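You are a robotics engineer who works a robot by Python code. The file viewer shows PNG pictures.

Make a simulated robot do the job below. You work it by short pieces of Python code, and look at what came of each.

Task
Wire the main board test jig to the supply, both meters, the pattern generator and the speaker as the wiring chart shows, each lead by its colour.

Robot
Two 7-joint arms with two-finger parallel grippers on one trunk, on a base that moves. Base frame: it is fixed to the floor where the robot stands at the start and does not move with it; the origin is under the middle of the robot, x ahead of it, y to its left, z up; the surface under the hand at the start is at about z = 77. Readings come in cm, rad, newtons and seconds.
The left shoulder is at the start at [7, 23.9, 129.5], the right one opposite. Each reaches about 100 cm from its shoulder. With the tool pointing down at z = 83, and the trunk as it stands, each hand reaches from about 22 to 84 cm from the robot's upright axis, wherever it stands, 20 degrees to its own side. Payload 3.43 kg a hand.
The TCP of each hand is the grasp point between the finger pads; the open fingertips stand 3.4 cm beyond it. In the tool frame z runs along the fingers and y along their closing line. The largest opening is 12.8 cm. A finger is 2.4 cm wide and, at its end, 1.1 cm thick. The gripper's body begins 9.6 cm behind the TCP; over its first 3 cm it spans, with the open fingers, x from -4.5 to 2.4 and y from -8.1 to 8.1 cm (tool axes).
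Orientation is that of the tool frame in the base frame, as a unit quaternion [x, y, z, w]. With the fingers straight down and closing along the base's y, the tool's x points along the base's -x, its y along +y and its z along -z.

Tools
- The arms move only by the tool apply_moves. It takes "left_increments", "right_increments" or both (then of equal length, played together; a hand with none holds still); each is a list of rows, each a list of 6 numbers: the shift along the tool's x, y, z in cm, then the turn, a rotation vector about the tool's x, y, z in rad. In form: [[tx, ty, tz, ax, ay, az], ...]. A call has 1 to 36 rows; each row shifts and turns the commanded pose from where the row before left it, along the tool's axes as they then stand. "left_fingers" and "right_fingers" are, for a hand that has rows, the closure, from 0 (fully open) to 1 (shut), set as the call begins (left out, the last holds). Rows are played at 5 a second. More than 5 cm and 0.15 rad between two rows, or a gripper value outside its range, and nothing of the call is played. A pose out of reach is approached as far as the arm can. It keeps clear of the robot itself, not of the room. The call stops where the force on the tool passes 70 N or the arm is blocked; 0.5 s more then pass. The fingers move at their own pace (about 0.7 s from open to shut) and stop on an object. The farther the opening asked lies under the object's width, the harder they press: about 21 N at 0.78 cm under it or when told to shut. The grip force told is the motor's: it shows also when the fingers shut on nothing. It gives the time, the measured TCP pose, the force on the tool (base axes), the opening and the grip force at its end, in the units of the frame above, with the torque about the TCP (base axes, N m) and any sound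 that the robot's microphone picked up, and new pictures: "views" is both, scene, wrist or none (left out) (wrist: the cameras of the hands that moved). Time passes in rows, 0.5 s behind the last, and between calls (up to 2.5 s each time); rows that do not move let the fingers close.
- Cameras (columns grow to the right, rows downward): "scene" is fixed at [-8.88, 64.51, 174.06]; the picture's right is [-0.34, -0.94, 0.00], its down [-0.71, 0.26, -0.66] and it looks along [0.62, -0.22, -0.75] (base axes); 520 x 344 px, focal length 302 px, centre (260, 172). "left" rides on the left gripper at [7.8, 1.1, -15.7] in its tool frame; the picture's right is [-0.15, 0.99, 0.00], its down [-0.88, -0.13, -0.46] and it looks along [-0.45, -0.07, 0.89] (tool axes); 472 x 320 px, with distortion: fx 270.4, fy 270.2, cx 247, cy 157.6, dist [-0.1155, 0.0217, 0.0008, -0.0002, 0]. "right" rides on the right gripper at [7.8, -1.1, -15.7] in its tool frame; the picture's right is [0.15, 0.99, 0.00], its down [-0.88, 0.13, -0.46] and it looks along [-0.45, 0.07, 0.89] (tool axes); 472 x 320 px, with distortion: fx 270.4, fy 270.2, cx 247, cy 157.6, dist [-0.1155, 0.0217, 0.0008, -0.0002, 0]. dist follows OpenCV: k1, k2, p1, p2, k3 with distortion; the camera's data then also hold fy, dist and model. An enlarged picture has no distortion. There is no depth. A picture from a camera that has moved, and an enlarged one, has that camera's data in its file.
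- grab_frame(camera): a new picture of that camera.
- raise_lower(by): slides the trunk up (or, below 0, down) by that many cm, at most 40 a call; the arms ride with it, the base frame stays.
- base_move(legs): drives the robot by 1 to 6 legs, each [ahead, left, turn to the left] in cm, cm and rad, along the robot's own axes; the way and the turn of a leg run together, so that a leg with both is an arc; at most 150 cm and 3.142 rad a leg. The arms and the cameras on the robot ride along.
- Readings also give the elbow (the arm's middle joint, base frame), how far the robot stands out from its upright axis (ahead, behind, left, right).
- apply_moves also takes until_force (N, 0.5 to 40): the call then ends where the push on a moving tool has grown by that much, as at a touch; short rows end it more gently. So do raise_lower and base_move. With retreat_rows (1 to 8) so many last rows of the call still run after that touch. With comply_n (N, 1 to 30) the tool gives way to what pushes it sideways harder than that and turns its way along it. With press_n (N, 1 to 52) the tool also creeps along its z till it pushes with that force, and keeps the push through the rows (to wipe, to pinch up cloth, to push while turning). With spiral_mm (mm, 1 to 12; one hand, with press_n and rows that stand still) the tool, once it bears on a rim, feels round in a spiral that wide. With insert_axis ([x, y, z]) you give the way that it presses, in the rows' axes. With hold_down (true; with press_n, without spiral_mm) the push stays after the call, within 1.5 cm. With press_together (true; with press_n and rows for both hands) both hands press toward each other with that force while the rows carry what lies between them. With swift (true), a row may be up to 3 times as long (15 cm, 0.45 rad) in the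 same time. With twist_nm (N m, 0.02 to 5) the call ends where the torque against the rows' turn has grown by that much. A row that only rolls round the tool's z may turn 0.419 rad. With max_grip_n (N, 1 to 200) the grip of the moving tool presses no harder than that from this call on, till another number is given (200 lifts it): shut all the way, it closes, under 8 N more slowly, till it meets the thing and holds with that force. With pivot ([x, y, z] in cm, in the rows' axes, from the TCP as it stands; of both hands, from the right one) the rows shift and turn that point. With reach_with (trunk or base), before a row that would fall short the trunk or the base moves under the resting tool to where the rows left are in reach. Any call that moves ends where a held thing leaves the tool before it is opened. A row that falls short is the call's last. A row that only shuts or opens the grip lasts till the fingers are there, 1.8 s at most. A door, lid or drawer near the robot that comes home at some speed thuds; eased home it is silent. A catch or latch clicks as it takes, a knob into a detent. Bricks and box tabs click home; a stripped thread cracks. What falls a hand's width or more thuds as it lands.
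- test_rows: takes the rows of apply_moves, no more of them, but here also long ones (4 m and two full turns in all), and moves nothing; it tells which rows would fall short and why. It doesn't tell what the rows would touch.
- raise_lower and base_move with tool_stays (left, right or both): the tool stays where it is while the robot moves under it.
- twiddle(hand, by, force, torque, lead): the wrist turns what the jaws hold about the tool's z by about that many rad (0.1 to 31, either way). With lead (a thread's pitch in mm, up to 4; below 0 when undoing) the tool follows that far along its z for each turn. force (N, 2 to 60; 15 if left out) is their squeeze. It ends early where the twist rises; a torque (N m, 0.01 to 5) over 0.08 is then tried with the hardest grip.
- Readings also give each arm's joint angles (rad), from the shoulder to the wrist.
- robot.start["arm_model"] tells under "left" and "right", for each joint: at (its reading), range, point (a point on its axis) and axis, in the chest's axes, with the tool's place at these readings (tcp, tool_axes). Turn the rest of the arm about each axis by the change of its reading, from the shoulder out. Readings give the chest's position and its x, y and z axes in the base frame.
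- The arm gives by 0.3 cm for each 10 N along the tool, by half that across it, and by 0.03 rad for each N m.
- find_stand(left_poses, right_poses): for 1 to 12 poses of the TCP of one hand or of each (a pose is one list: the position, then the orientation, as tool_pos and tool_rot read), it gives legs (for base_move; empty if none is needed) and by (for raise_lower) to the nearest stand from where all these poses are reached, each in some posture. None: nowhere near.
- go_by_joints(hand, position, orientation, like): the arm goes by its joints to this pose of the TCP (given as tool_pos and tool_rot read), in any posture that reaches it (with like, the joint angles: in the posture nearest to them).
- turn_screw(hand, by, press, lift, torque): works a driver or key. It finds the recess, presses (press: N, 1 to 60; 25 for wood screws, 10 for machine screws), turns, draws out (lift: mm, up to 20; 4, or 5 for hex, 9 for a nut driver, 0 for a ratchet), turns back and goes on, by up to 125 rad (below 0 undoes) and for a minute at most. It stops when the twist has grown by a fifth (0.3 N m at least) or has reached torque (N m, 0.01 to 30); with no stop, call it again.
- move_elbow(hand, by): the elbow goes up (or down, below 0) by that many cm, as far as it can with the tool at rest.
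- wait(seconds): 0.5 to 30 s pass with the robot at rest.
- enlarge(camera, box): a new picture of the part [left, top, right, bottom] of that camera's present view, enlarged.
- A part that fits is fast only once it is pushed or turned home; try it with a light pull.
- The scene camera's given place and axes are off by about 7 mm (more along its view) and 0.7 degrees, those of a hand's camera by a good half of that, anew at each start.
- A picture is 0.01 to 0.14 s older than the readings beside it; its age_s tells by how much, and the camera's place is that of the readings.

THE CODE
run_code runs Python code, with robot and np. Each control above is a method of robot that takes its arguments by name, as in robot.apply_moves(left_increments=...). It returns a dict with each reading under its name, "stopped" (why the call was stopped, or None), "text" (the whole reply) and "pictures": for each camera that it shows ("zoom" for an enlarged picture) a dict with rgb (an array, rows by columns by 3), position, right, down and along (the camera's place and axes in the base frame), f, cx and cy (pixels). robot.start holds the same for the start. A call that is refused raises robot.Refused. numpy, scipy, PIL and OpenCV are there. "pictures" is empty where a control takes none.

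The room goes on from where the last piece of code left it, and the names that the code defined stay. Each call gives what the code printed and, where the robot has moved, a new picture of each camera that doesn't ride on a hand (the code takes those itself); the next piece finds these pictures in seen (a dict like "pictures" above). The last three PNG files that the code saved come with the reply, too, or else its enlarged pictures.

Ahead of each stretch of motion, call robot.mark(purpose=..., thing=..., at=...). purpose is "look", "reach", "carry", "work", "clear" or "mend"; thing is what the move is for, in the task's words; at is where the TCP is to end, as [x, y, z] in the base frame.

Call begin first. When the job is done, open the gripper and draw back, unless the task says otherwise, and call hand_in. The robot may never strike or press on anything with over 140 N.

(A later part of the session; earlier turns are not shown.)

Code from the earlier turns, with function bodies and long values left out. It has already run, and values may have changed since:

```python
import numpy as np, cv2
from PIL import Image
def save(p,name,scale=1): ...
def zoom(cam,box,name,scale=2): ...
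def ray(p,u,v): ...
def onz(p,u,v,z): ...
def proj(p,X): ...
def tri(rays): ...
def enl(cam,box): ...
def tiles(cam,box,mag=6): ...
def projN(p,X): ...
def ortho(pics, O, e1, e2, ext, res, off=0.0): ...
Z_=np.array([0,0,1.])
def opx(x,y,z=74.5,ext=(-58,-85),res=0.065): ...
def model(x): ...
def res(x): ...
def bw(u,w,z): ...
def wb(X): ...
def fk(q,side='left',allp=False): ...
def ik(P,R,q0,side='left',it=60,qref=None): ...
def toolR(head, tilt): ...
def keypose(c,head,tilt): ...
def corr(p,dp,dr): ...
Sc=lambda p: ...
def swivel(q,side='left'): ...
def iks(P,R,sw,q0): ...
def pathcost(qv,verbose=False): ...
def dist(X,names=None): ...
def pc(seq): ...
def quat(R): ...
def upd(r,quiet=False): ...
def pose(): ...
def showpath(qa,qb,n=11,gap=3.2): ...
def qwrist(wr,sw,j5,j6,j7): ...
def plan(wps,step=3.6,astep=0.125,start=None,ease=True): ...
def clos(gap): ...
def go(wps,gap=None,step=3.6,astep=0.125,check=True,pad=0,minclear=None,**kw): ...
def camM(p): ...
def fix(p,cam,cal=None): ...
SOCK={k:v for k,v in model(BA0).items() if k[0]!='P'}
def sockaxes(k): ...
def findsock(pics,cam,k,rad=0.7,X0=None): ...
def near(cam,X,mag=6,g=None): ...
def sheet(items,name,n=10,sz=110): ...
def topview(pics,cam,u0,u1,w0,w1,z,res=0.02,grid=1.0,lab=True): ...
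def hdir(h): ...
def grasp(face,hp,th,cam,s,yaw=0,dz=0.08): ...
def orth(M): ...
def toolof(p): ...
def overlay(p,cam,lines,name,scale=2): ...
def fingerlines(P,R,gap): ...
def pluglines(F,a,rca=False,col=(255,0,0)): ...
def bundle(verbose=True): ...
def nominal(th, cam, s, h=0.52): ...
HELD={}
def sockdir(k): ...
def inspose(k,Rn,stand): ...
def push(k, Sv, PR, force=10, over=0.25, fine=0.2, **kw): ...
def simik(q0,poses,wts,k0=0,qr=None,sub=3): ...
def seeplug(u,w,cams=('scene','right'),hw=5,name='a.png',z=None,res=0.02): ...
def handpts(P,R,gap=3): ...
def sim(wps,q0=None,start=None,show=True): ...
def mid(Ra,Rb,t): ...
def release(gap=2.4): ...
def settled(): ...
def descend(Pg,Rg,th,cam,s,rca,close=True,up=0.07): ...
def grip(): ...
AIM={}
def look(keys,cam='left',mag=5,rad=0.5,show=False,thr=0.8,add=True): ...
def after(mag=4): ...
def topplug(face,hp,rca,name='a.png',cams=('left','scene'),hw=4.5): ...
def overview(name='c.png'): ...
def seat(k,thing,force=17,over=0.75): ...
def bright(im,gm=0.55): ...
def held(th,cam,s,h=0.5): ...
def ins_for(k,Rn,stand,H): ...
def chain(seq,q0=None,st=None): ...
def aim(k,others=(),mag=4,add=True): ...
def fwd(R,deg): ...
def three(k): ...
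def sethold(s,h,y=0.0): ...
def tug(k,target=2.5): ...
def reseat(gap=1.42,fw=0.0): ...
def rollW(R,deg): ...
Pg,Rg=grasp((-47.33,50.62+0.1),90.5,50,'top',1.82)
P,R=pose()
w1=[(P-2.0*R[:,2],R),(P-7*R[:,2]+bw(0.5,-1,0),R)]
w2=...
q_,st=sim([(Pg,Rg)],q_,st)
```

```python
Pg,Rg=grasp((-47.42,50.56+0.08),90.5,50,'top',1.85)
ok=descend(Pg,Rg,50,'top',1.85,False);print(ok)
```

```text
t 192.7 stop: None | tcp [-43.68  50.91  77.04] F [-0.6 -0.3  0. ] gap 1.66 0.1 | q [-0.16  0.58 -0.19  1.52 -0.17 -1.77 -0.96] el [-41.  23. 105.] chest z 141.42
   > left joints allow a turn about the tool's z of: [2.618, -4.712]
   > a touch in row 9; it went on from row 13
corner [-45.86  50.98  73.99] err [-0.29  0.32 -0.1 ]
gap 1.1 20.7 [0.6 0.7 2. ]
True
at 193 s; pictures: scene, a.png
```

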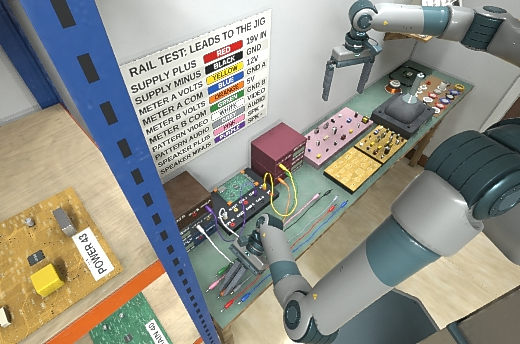

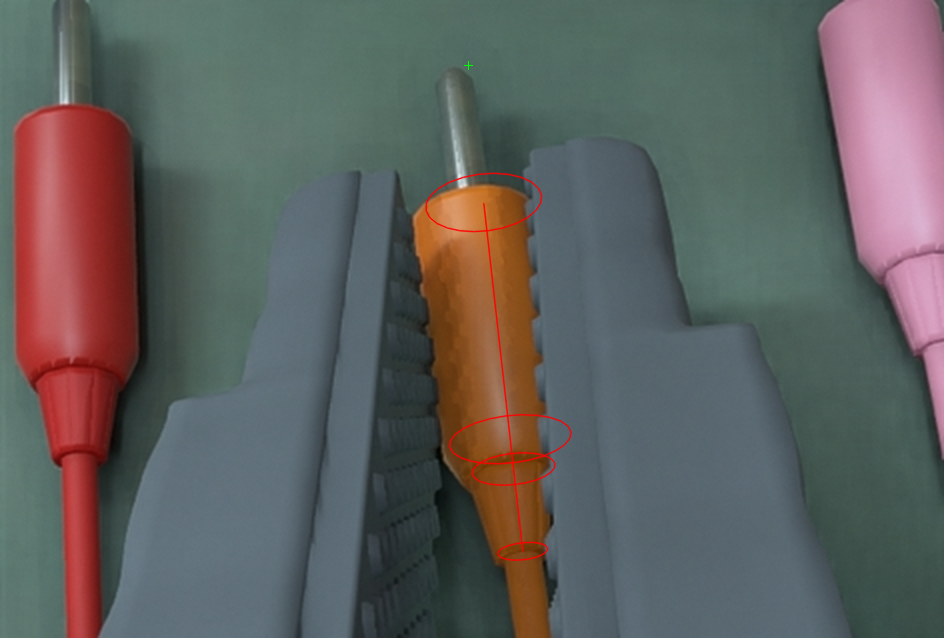

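```python
def lateral(ytip,ytail,ds=0.0):
    F,a=HELD['F'],HELD['a'];pin=1.05 if HELD['rca'] else 1.65
    T=F+a*pin+[0,ytip,0];B=F-3.67*a+[0,ytail,0];a=(T-B)/np.linalg.norm(T-B);HELD.update(a=a,F=T-a*(pin-ds))
lateral(-0.13,-0.02,-0.05)
def facepose(X,R): return bw(*X)-R@HELD['F'],R
P,R=pose();Pj,Rj=inspose('J40',toolR(118,-40),2.8)
robot.mark(purpose='carry',thing='orange lead to jig 5V',at=inspose('J40',Rj,0)[0].round(1).tolist())
w=[(P+bw(0.3,0,3),R),facepose((-30,51.5,82),fwd(mid(R,Rj,0.35),8)),facepose((-18,60,84),mid(R,Rj,0.85)),facepose((-11.5,67,81),Rj)]
sim(w);r=go(w,minclear=0.7)
three('J40')
```

```text
sim rows 16 q [ 0.03  0.23  0.41  1.62  0.8  -1.37 -1.07] sw [59, 49, 37, 31, 24, 15] 15 limit margin 0.13 j 6 |j6|min 1.37 forearm-rack 19.5 other 14.5 hand 4.0 jig
t 197.2 stop: None | tcp [-13.9   65.78  84.53] F [0.2 0.1 0.2] gap 1.07 21.4 | q [ 0.02  0.24  0.41  1.64  0.81 -1.36 -1.06] el [-28.  24. 100.] chest z 141.53
   > left joints allow a turn about the tool's z of: [5.585, -5.76]
   rows 16 clear 4.0 jig err [-0.11 -0.03 -0.1 ] 0.41 swivel 16
at 197 s; pictures: scene, b.png, a.png, c.png
```

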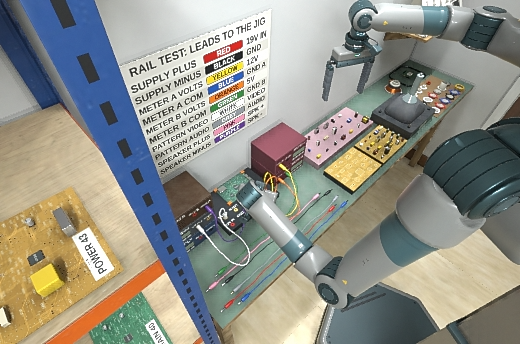

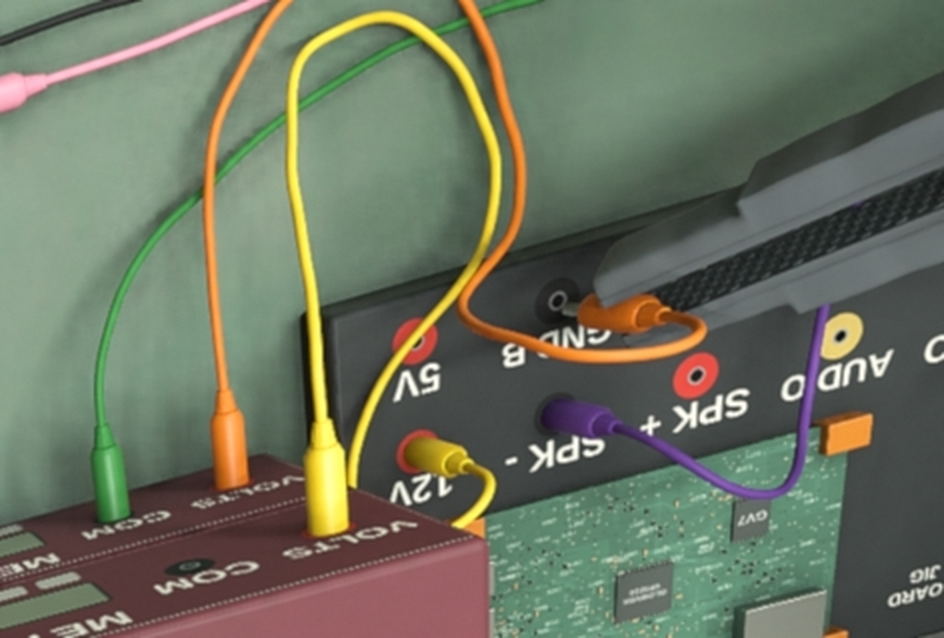

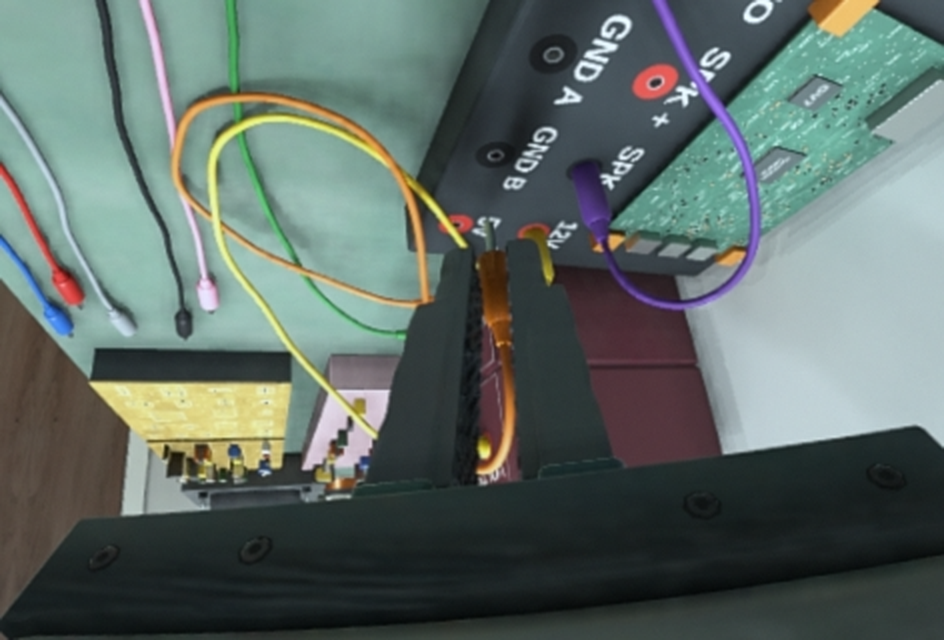

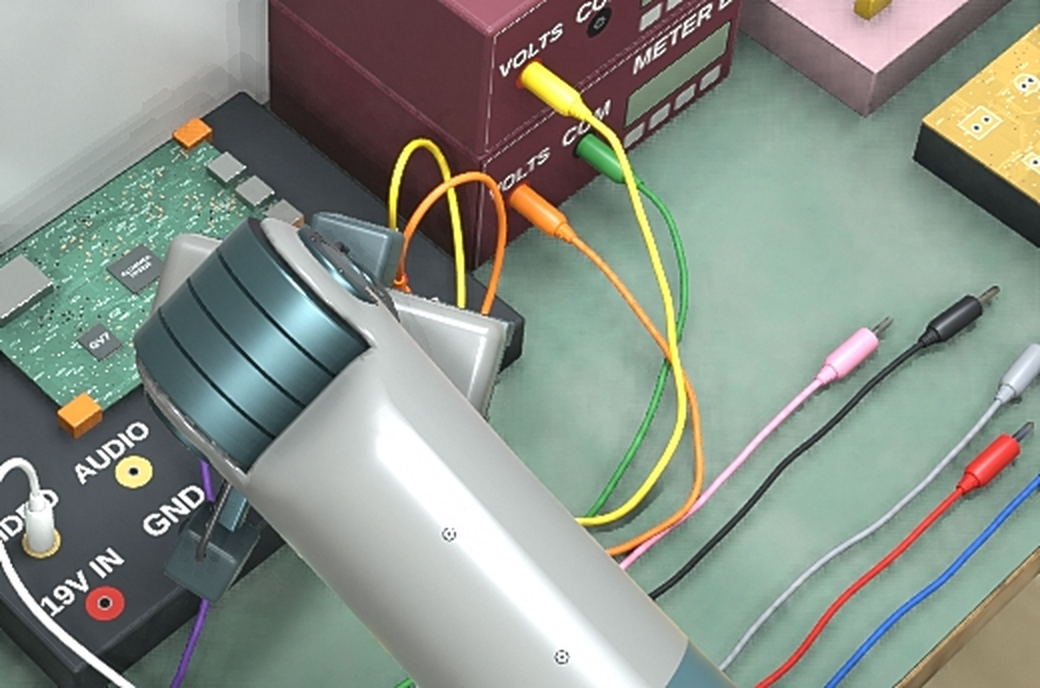

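```python
pl=near('left',SOCK['J40'],3);pr=near('right',SOCK['J40'],4)
rows_=[]
for z in (77.2,77.8,78.6):
    a_=topview([pl],'left',-13,-2,63,73,z,0.03);b_=topview([pr],'right',-13,-2,63,73,z,0.03)
    rows_.append(np.vstack([a_,b_,(a_//2+b_//2)]))
Image.fromarray(np.hstack(rows_)).save('a.png')
```

```text
at 197 s; pictures: a.png
```

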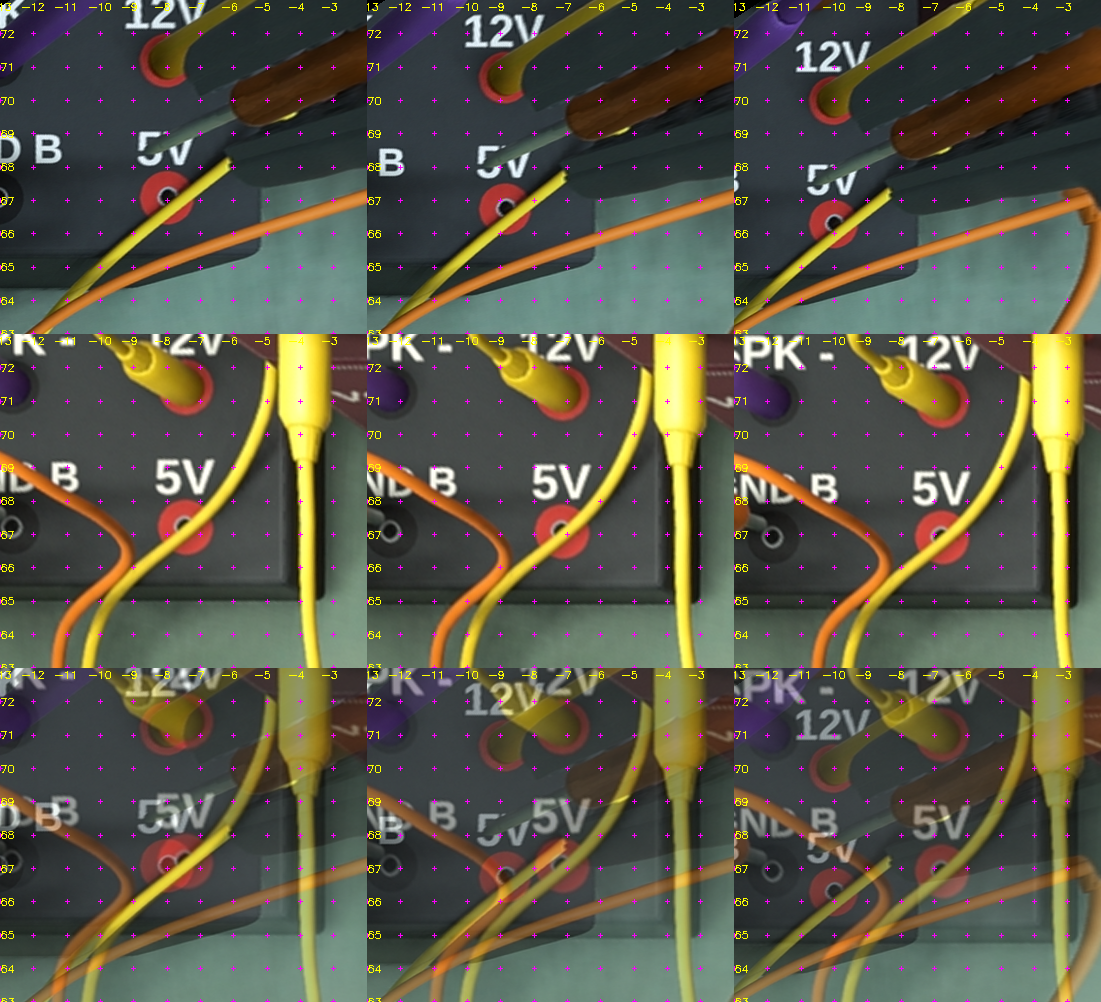

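```python
robot.mark(purpose='work',thing='ease the yellow cord off jig 5V',at=facepose((-5.6,64.9,78.7),Rj)[0].round(1).tolist())
r=go([facepose((-9.5,68.1,79.8),Rj),facepose((-9.2,68.1,79.1),Rj)],step=2,minclear=0.7)
P,R=pose();dn=R.T@(-Z_)
r=upd(robot.apply_moves(left_increments=[[*(dn*0.08),0,0,0]]*10+[[*(-dn*0.06),0,0,0]],until_force=1.6,retreat_rows=1))
P,R=settled();print('tip',wb(P+R@(HELD['F']+1.65*HELD['a'])))
p=near('left',P+R@HELD['F'],3);overlay(p,'left',pluglines(P+R@HELD['F'],R@HELD['a']),'a.png');pass
```

```text
t 198.5 stop: None | tcp [-11.23  66.92  82.89] F [-0.5  1.3  0.1] gap 1.06 20.7 | q [ 0.06  0.22  0.37  1.57  0.77 -1.32 -1.07] el [-26.  25. 100.] chest z 141.53
   > left joints allow a turn about the tool's z of: [5.585, -3.142]
   rows 3 clear 2.0 jig err [0.26 0.01 0.16] 0.44 swivel 14
t 201.4 stop: stopped in row 11 (left hand): the force on the tool changed by as much as was asked; the commanded pose now lies on the row's line, as far along as the tool got | tcp [-11.36  66.99  82.08] F [-0.7 -0.8  1.1] gap 1.06 21.3 | q [ 0.06  0.22  0.36  1.54  0.78 -1.31 -1.08] el [-26.  26. 100.] chest z 141.53
   > left joints allow a turn about the tool's z of: [5.76, -5.76]
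   > stopped in row 11 (left hand): the force on the tool changed by as much as was asked; the commanded pose now lies on the row's line, as far along as the tool got
tip [-9.064 68.236 76.837]
at 201 s; pictures: scene, a.png
```

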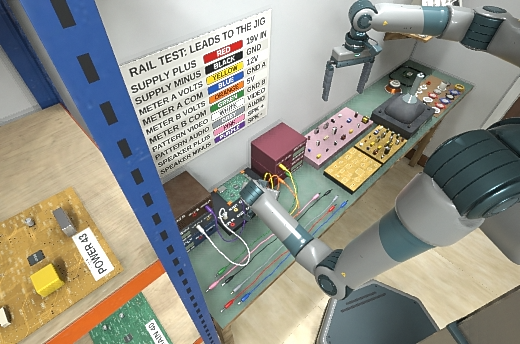

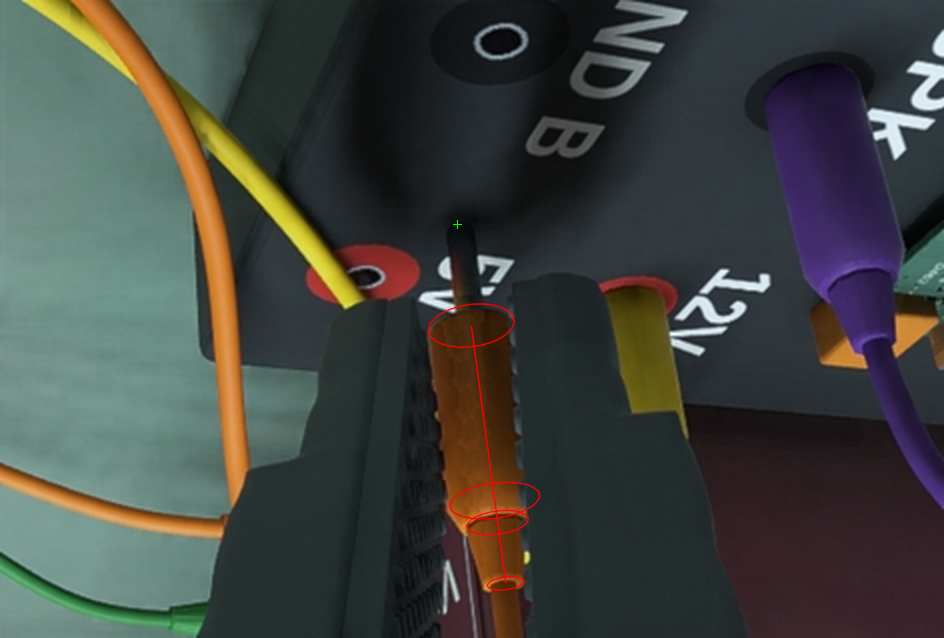

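```python
P,R=pose();T=wb(P+R@(HELD['F']+1.65*HELD['a']))
def tipd(u,w,dz): return P+bw(u-T[0],w-T[1],dz),R
r=go([tipd(-8.85,67.9,0.11),tipd(-7.9,66.6,0.11),tipd(-5.5,64.5,0.08)],step=0.9,until_force=5)
save(near('right',SOCK['J40'],3),'b.png',2)
Pj,Rj=inspose('J40',Rj,2.7)
r=go([tipd(-6.4,65.4,1.0),(Pj,Rj)],step=2)
g=aim('J40',['J30']);save(near('right',SOCK['J40'],3),'c.png',2)
```

```text
t 204.0 stop: None | tcp [-7.81 63.3  82.1 ] F [-0.4  0.6  0.2] gap 1.06 21.1 | q [-0.    0.15  0.32  1.66  0.72 -1.3  -1.02] el [-25.  22.  99.] chest z 141.53
   > left joints allow a turn about the tool's z of: [5.411, -1.745]
   rows 7 clear 1.5 jig err [-0.02 -0.06 -0.06] 0.11 swivel 12
t 205.0 stop: None | tcp [-9.75 65.86 83.51] F [-0.6  0.1  0.5] gap 1.06 20.9 | q [ 0.04  0.19  0.35  1.62  0.75 -1.32 -1.03] el [-25.  24. 100.] chest z 141.49
   > left joints allow a turn about the tool's z of: [5.411, -2.094]
   rows 3 clear 2.2 jig err [ 0.04 -0.19  0.15] 0.23 swivel 13
J40 0.95 [-0.21 -0.03  0.  ] | J30 0.98 [-0.17 -0.04  0.  ] | 
offset [-0.21 -0.03  0.  ] lat [-0.21 -0.    0.  ] dist 2.85 axis [-0.     0.003 -1.   ]
at 205 s; pictures: scene, b.png, a.png, c.png
```

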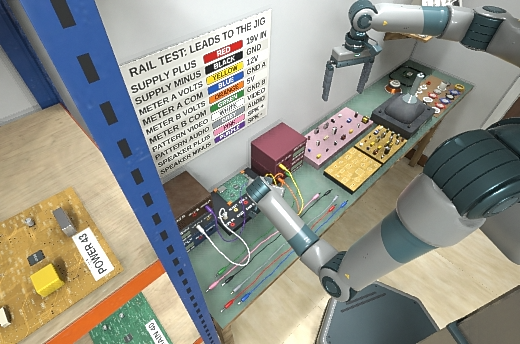

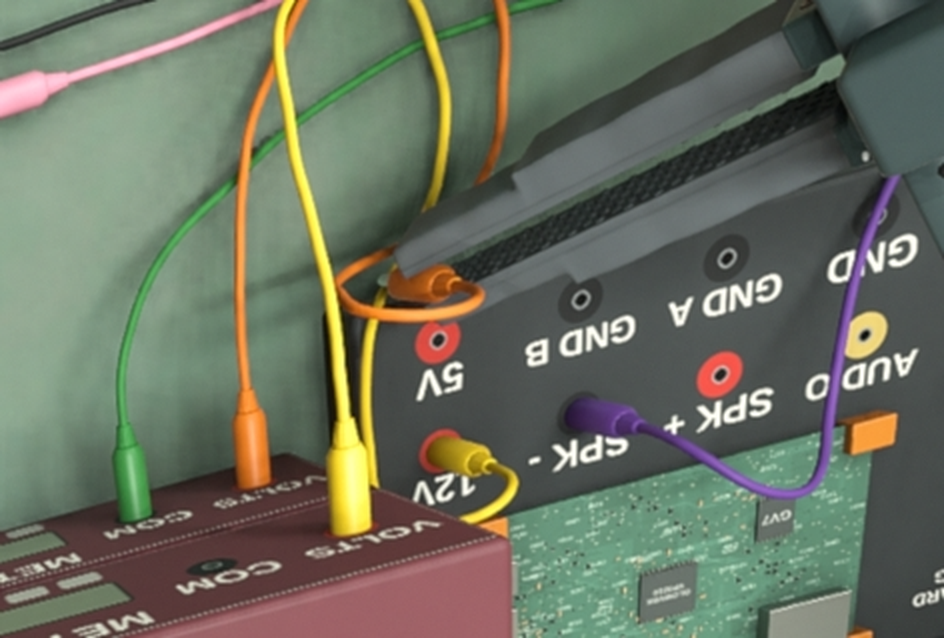

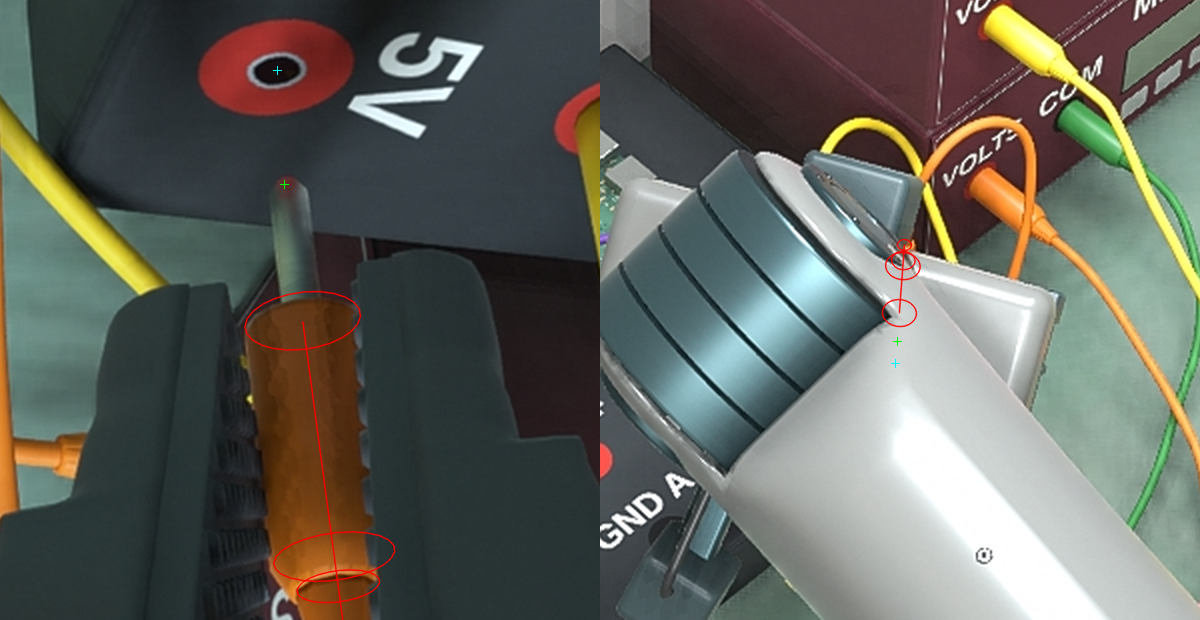

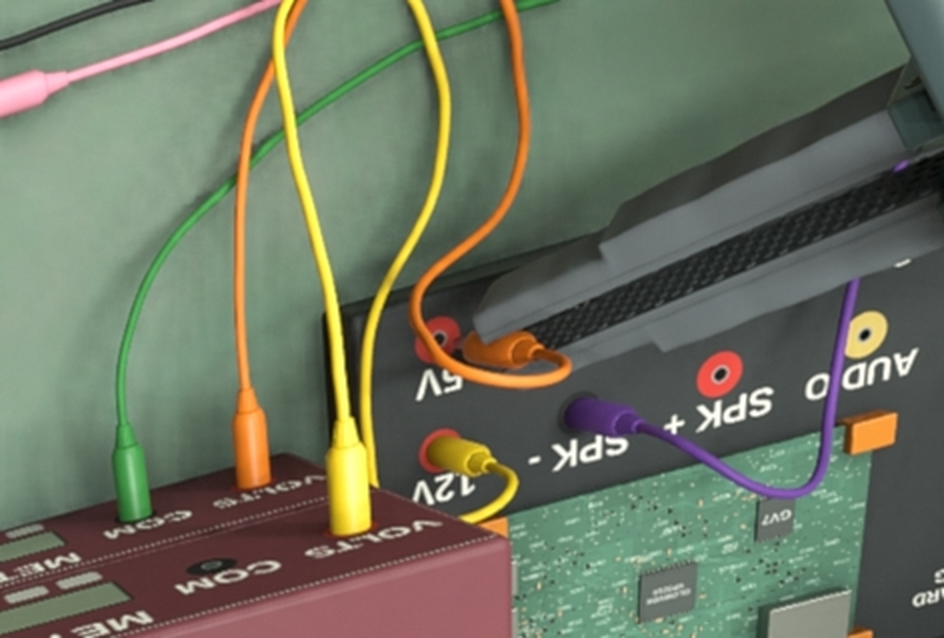

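```python
def jigbias(b=0.09):
    R=AIM['PR'][1];f=-R[:,0].copy();f[2]=0;f/=np.linalg.norm(f);AIM['S']=AIM['S']+b*f-0.1*Z_
lateral(0.04,0.02);jigbias(0.1)
ok=seat('J40','orange plug into jig 5V',force=22,over=0.7)
topplug((-43.65,57.0),90,False,'b.png',cams=('scene',))
```

```text
lateral [-0.11  0.01  0.  ] to go 2.95
t 208.7 stop: None | tcp [-9.93 66.03 80.42] F [ 1.8 -2.9 13. ] gap 1.06 20.9 | q [ 0.04  0.19  0.34  1.52  0.78 -1.24 -1.11] el [-26.  24. 100.] chest z 141.37
   > left joints allow a turn about the tool's z of: [5.585, -2.443]
   > heard: snap
left to go -0.1 lat [-0.02 -0.    0.  ] torque [-0.061 -0.356 -0.1  ]
tug: pull 4.3 moved -0.04 []
SEATED
at 210 s; pictures: scene, a.png, b.png
```

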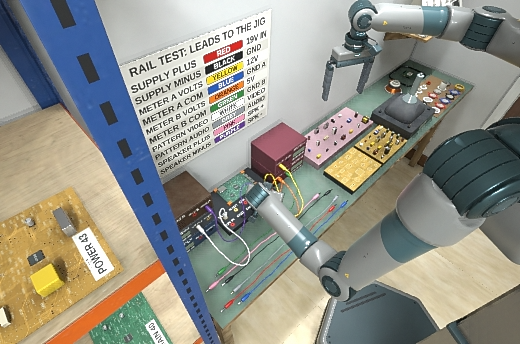

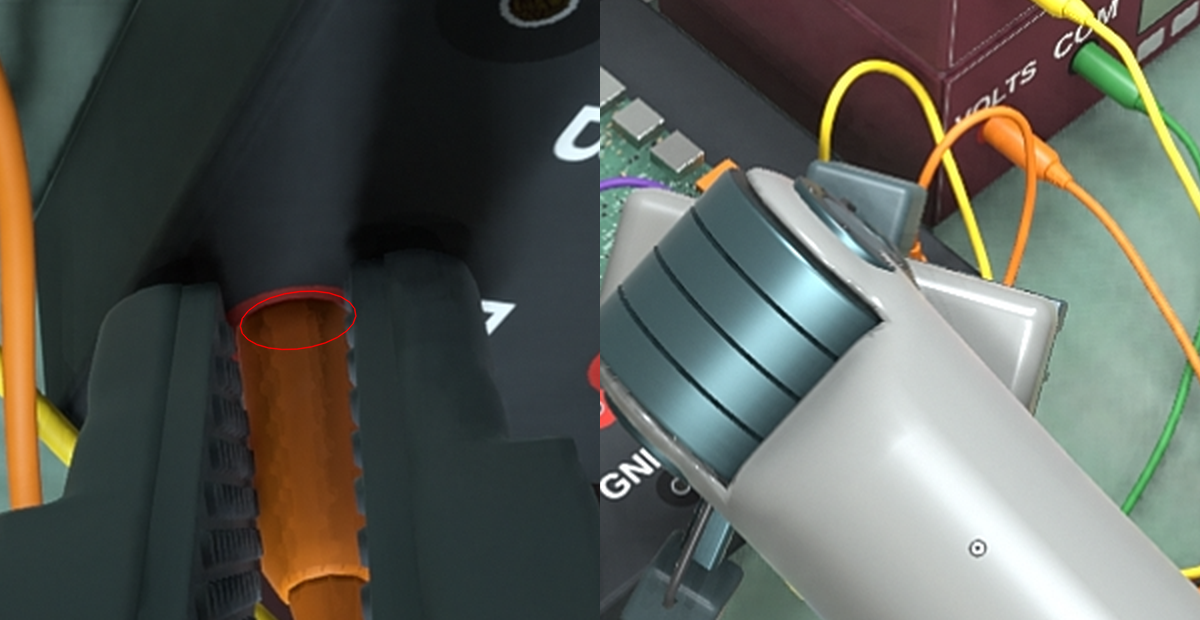

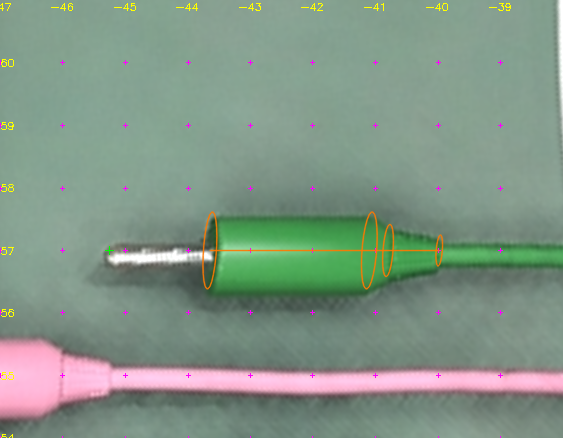

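```python
Pg,Rg=grasp((-43.7,56.93+0.3),90.5,52,'top',1.85)
P,R=pose()
w1=[(P-2.0*R[:,2],R),(P-5*R[:,2]+bw(0,-1.5,0),R)]
w2=[(bw(-22,58,87),fwd(mid(R,Rg,0.5),10)),(Pg+bw(2.5,0,9),fwd(mid(R,Rg,0.92),6)),(Pg+bw(-0.5,0,5),Rg),(Pg+bw(-0.2,0,2.0),Rg)]
q_,st=sim(w1+w2);sim([(Pg,Rg)],q_,st)
```

```text
sim rows 18 q [ 0.04  0.56 -0.28  1.39 -0.18 -1.83 -1.  ] sw [15, 21, 27, 33, 43, 53] 53 limit margin 0.06 j 6 |j6|min 1.29 forearm-rack 18.9 other 15.1 hand 1.4 jig
sim rows 1 q [ 0.06  0.54 -0.3   1.32 -0.19 -1.78 -0.98] sw [53] 53 limit margin 0.23 j 6 |j6|min 1.78 forearm-rack 21.6 other 17.1 hand 4.1 jig
at 210 s; pictures: none, as the robot has not moved
```

```python
robot.mark(purpose='clear',thing='orange plug in jig 5V',at=w1[-1][0].round(1).tolist())
release(2.0);r=go(w1)
robot.mark(purpose='reach',thing="green lead's left plug",at=Pg.round(1).tolist())
r=go(w2,minclear=0.7)
topplug((-43.7,56.93),90.5,False,cams=('left',));overview();save(near('right',bw(-3,63,77),2),'b.png',2)
```

```text
t 212.7 stop: None | tcp [-12.83  62.99  84.34] F [ 0.2  0.5 -0.2] gap 1.97 0.0 | q [-0.05  0.23  0.38  1.72  0.81 -1.34 -1.02] el [-29.  22. 100.] chest z 141.46
   > left joints allow a turn about the tool's z of: [5.411, -2.269]
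   rows 3 clear 1.1 jig err [-0.13 -0.01  0.06] 0.36 swivel 18
t 216.5 stop: None | tcp [-40.    57.46  79.26] F [ 0.2  0.6 -0.1] gap 1.97 0.0 | q [ 0.04  0.57 -0.29  1.42 -0.17 -1.84 -0.99] el [-38.  29. 105.] chest z 141.43
   > left joints allow a turn about the tool's z of: [2.618, -4.712]
   rows 16 clear 4.2 jig err [0.11 0.2  0.14] 0.44 swivel 54
at 216 s; pictures: scene, a.png, c.png, b.png
```

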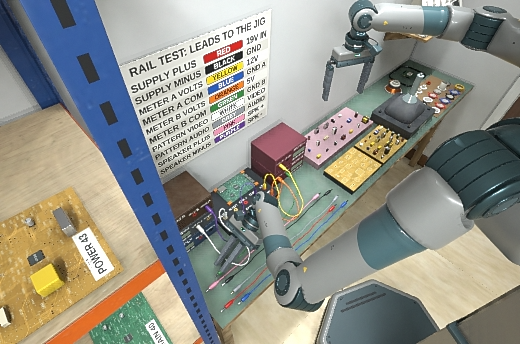

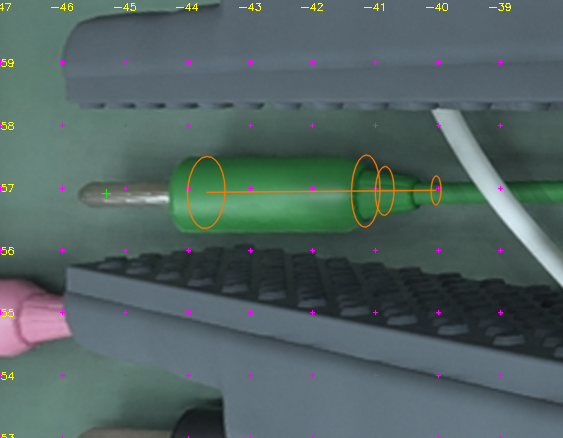

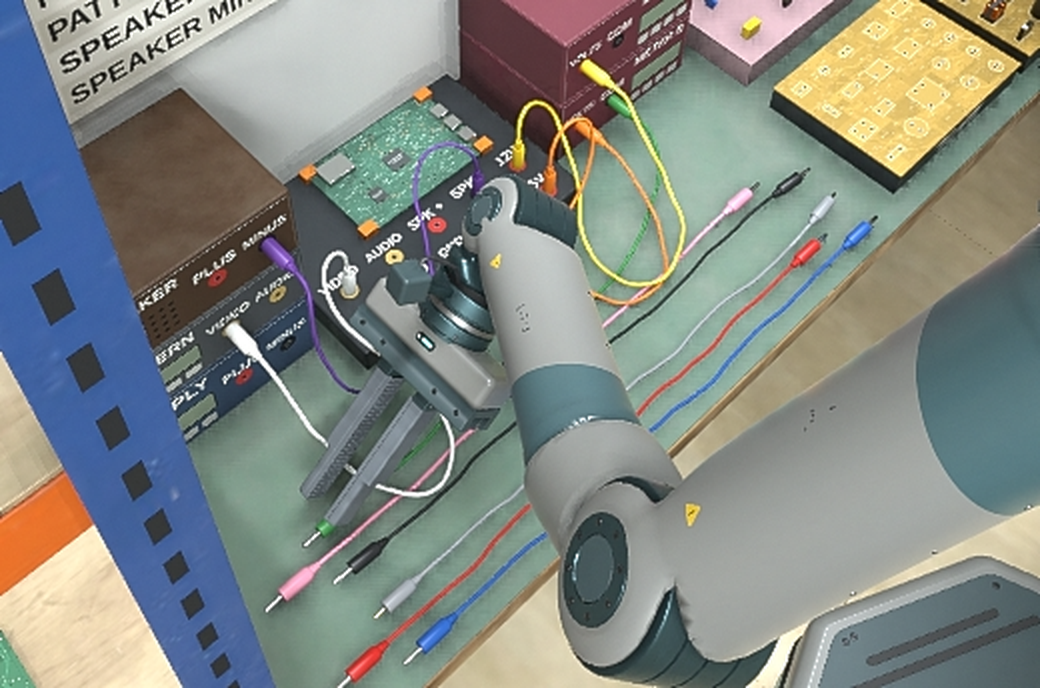

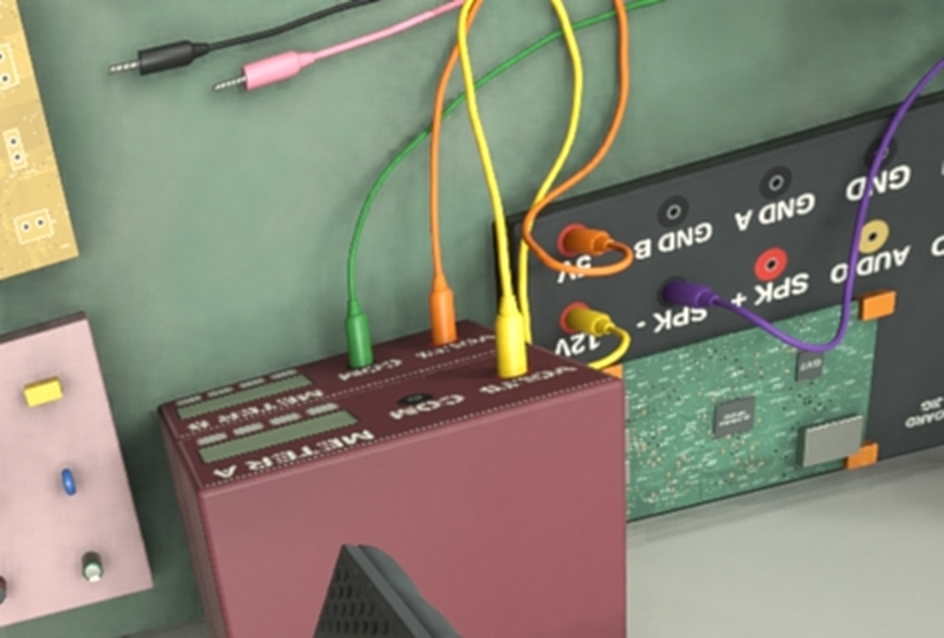

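```python
Pg,Rg=grasp((-43.9,56.9+0.28),90.5,52,'top',1.85)
ok=descend(Pg,Rg,52,'top',1.85,False);print(ok)
```

```text
t 218.7 stop: None | tcp [-40.16  57.03  77.42] F [ 0.5 -0.   1.6] gap 1.97 0.1 | q [ 0.04  0.55 -0.3   1.35 -0.18 -1.79 -0.97] el [-37.  29. 105.] chest z 141.43
   > left joints allow a turn about the tool's z of: [2.618, -4.538]
   > a touch in row 7; it went on from row 14
corner [-42.17  57.01  74.26] err [-0.12 -0.2   0.18]
NOT CLOSED
False
at 219 s; pictures: scene, a.png
```

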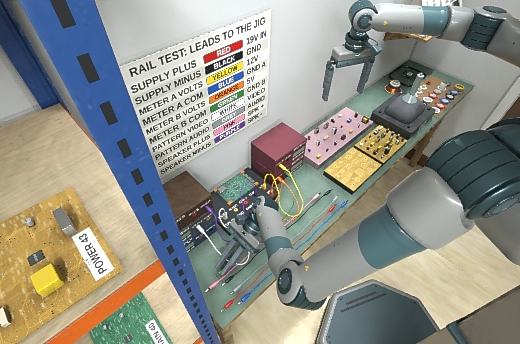

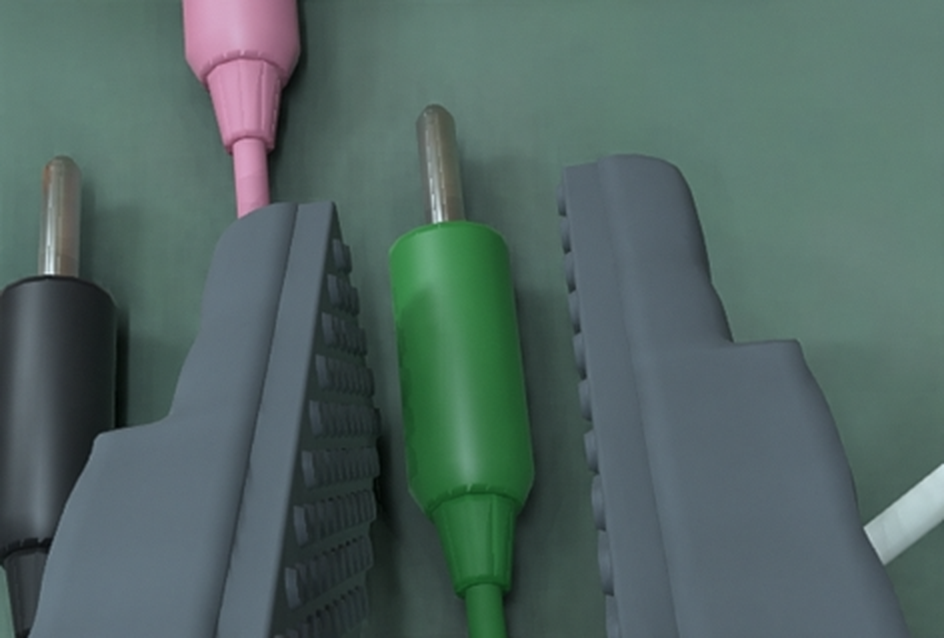

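```python
ok=reseat(gap=1.45,fw=-0.12);print(ok)
```

```text
t 220.9 stop: stopped in row 9 (left hand): the force on the tool changed by as much as was asked; the commanded pose now lies on the row's line, as far along as the tool got | tcp [-39.99  57.24  77.08] F [0.6 0.8 2.4] gap 1.48 0.0 | q [ 0.05  0.55 -0.3   1.34 -0.18 -1.79 -0.97] el [-36.  29. 105.] chest z 141.42
   > left joints allow a turn about the tool's z of: [2.618, -4.538]
   > stopped in row 9 (left hand): the force on the tool changed by as much as was asked; the commanded pose now lies on the row's line, as far along as the tool got
corner [-41.97  57.19  74.1 ]
gap 1.07 21.1 [-0.2  0.6  1.9]
True
at 222 s; pictures: scene, a.png
```

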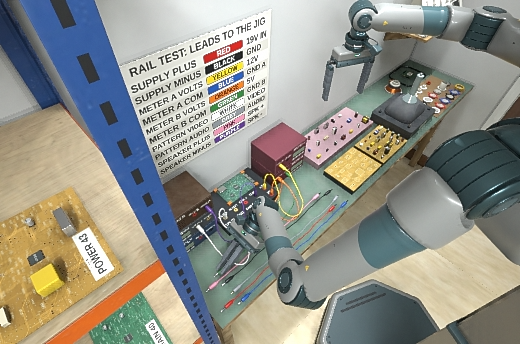

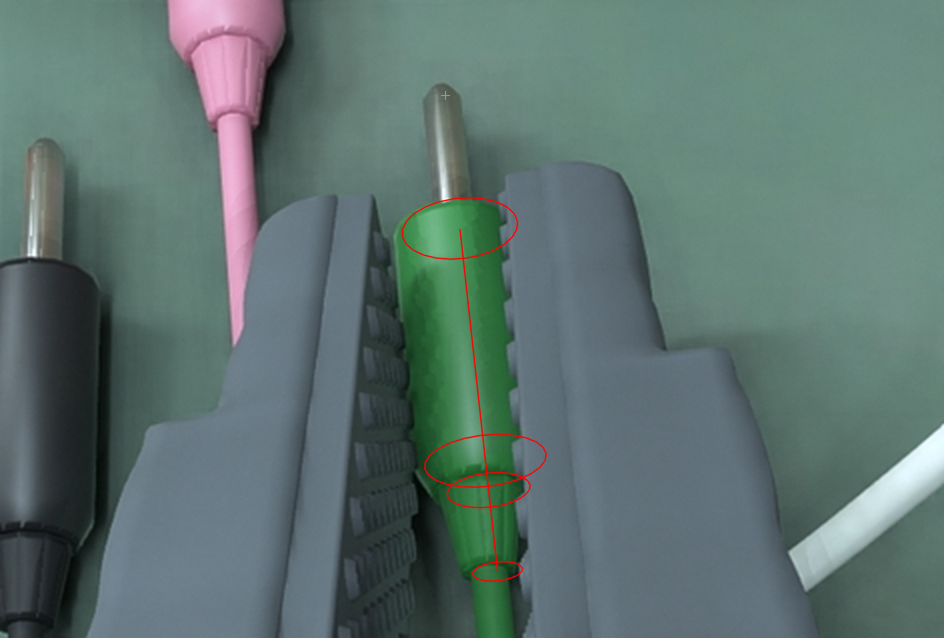

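```python
lateral(-0.03,-0.06,0.08)
P,R=pose();Pj,Rj=inspose('J30',toolR(115,-38),2.8)
robot.mark(purpose='carry',thing='green lead to jig GND B',at=inspose('J30',Rj,0)[0].round(1).tolist())
w=[(P+bw(0.7,-1.2,3),R),(P+bw(4,-8,5),fwd(mid(R,Rj,0.12),5)),facepose((-29,50,82.5),fwd(mid(R,Rj,0.4),8)),facepose((-20,59,84),mid(R,Rj,0.85)),facepose((-15.5,66,82),Rj),(Pj,Rj)]
sim(w);r=go(w,minclear=0.7)
g=aim('J30',['J20']);overview();save(near('right',bw(-6,63,77),2),'b.png',2)
```

```text
sim rows 17 q [ 0.05  0.29  0.38  1.55  0.84 -1.39 -1.1 ] sw [53, 50, 41, 37, 30, 20] 19 limit margin 0.09 j 6 |j6|min 1.39 forearm-rack 20.5 other 12.3 hand 3.0 jig
t 225.5 stop: None | tcp [-15.1   66.33  83.72] F [ 0.3 -0.8 -0.6] gap 1.07 21.1 | q [ 0.04  0.3   0.38  1.56  0.85 -1.39 -1.09] el [-30.  26. 101.] chest z 141.48
   > left joints allow a turn about the tool's z of: [2.269, -5.76]
   rows 17 clear 3.0 jig err [-0.09  0.09  0.03] 0.15 swivel 20
J30 0.97 [0.12 0.05 0.  ] | J20 0.96 [0.1  0.05 0.  ] | 
offset [0.12 0.05 0.  ] lat [ 0.15 -0.16  0.  ] dist 2.95 axis [-0.001 -0.001 -1.   ]
at 226 s; pictures: scene, a.png, c.png, b.png
```

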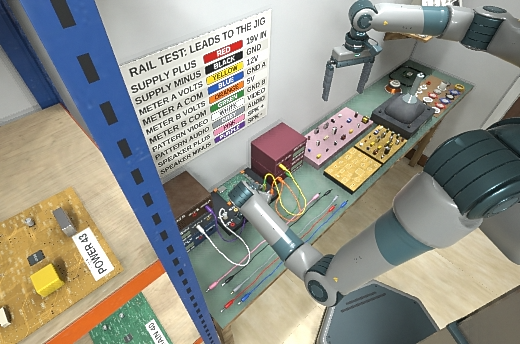

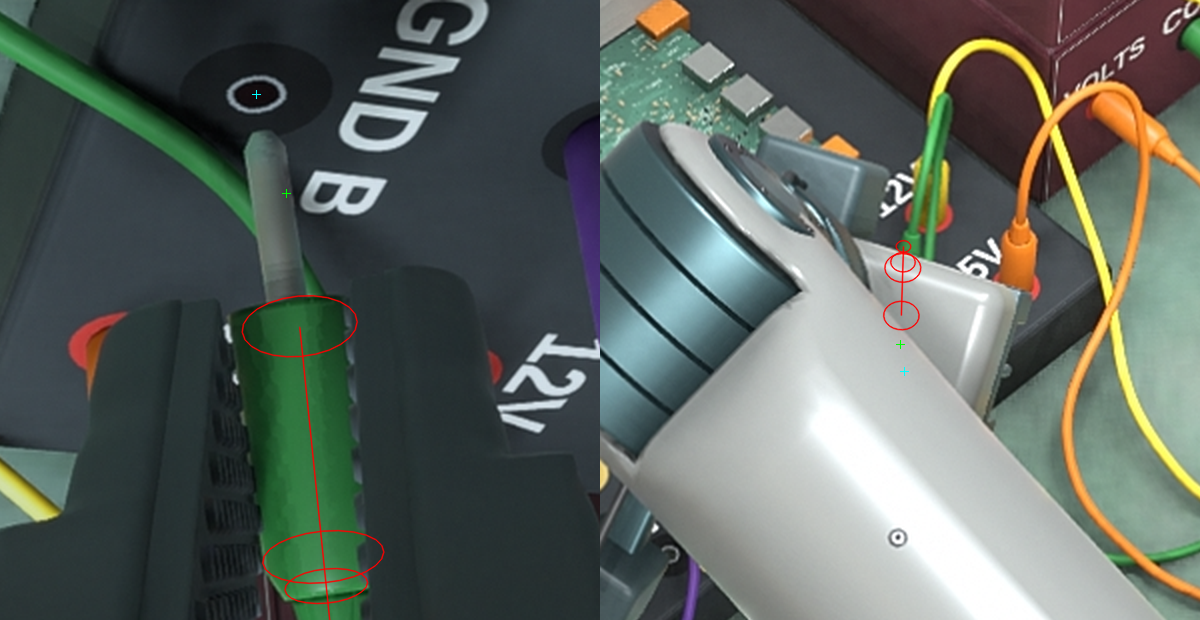

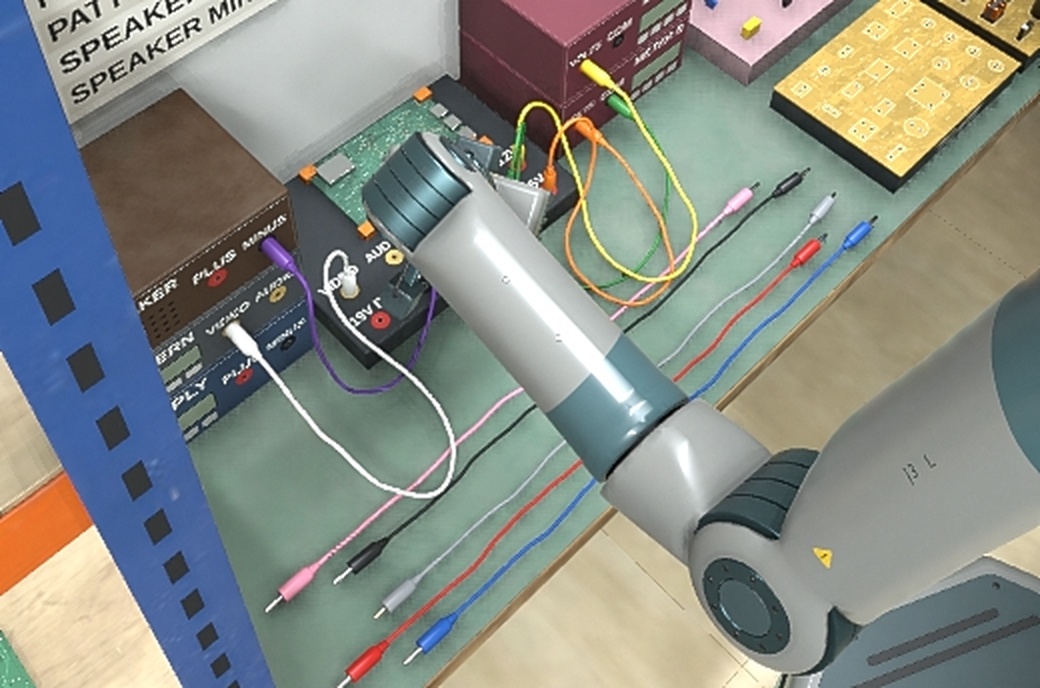

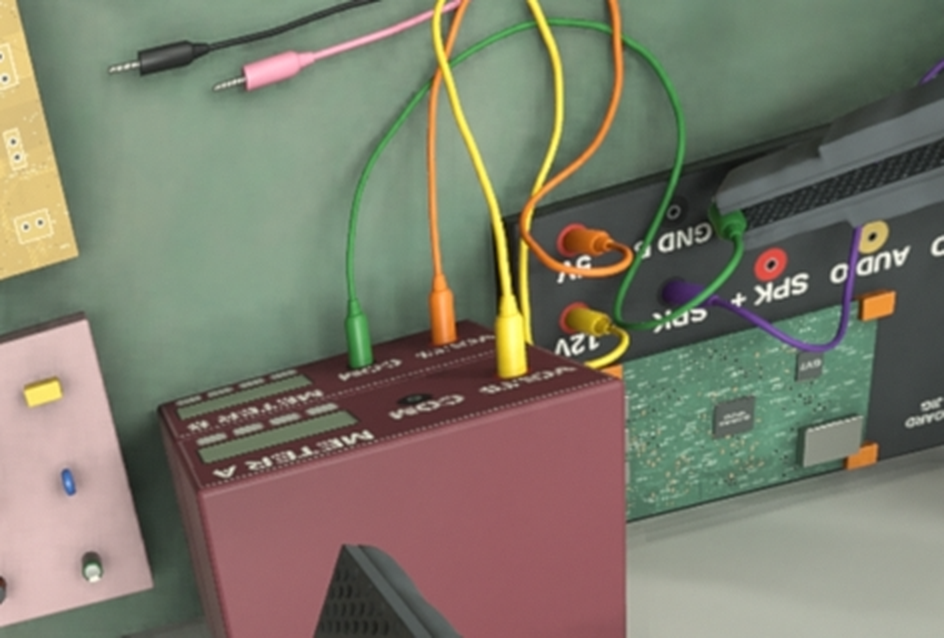

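```python
P,R=settled();Fw=P+R@HELD['F']
pl=near('left',Fw+1.0*Z_,3.4);pr=near('right',Fw+Z_,7);ps=near('scene',Fw+3*Z_,7)
for p_,n_ in((pl,'a.png'),(pr,'b.png'),(ps,'c.png')):
    q=dict(p_);q['rgb']=bright(p_['rgb'],0.7);save(q,n_,2)
```

```text
at 226 s; pictures: a.png, b.png, c.png
```

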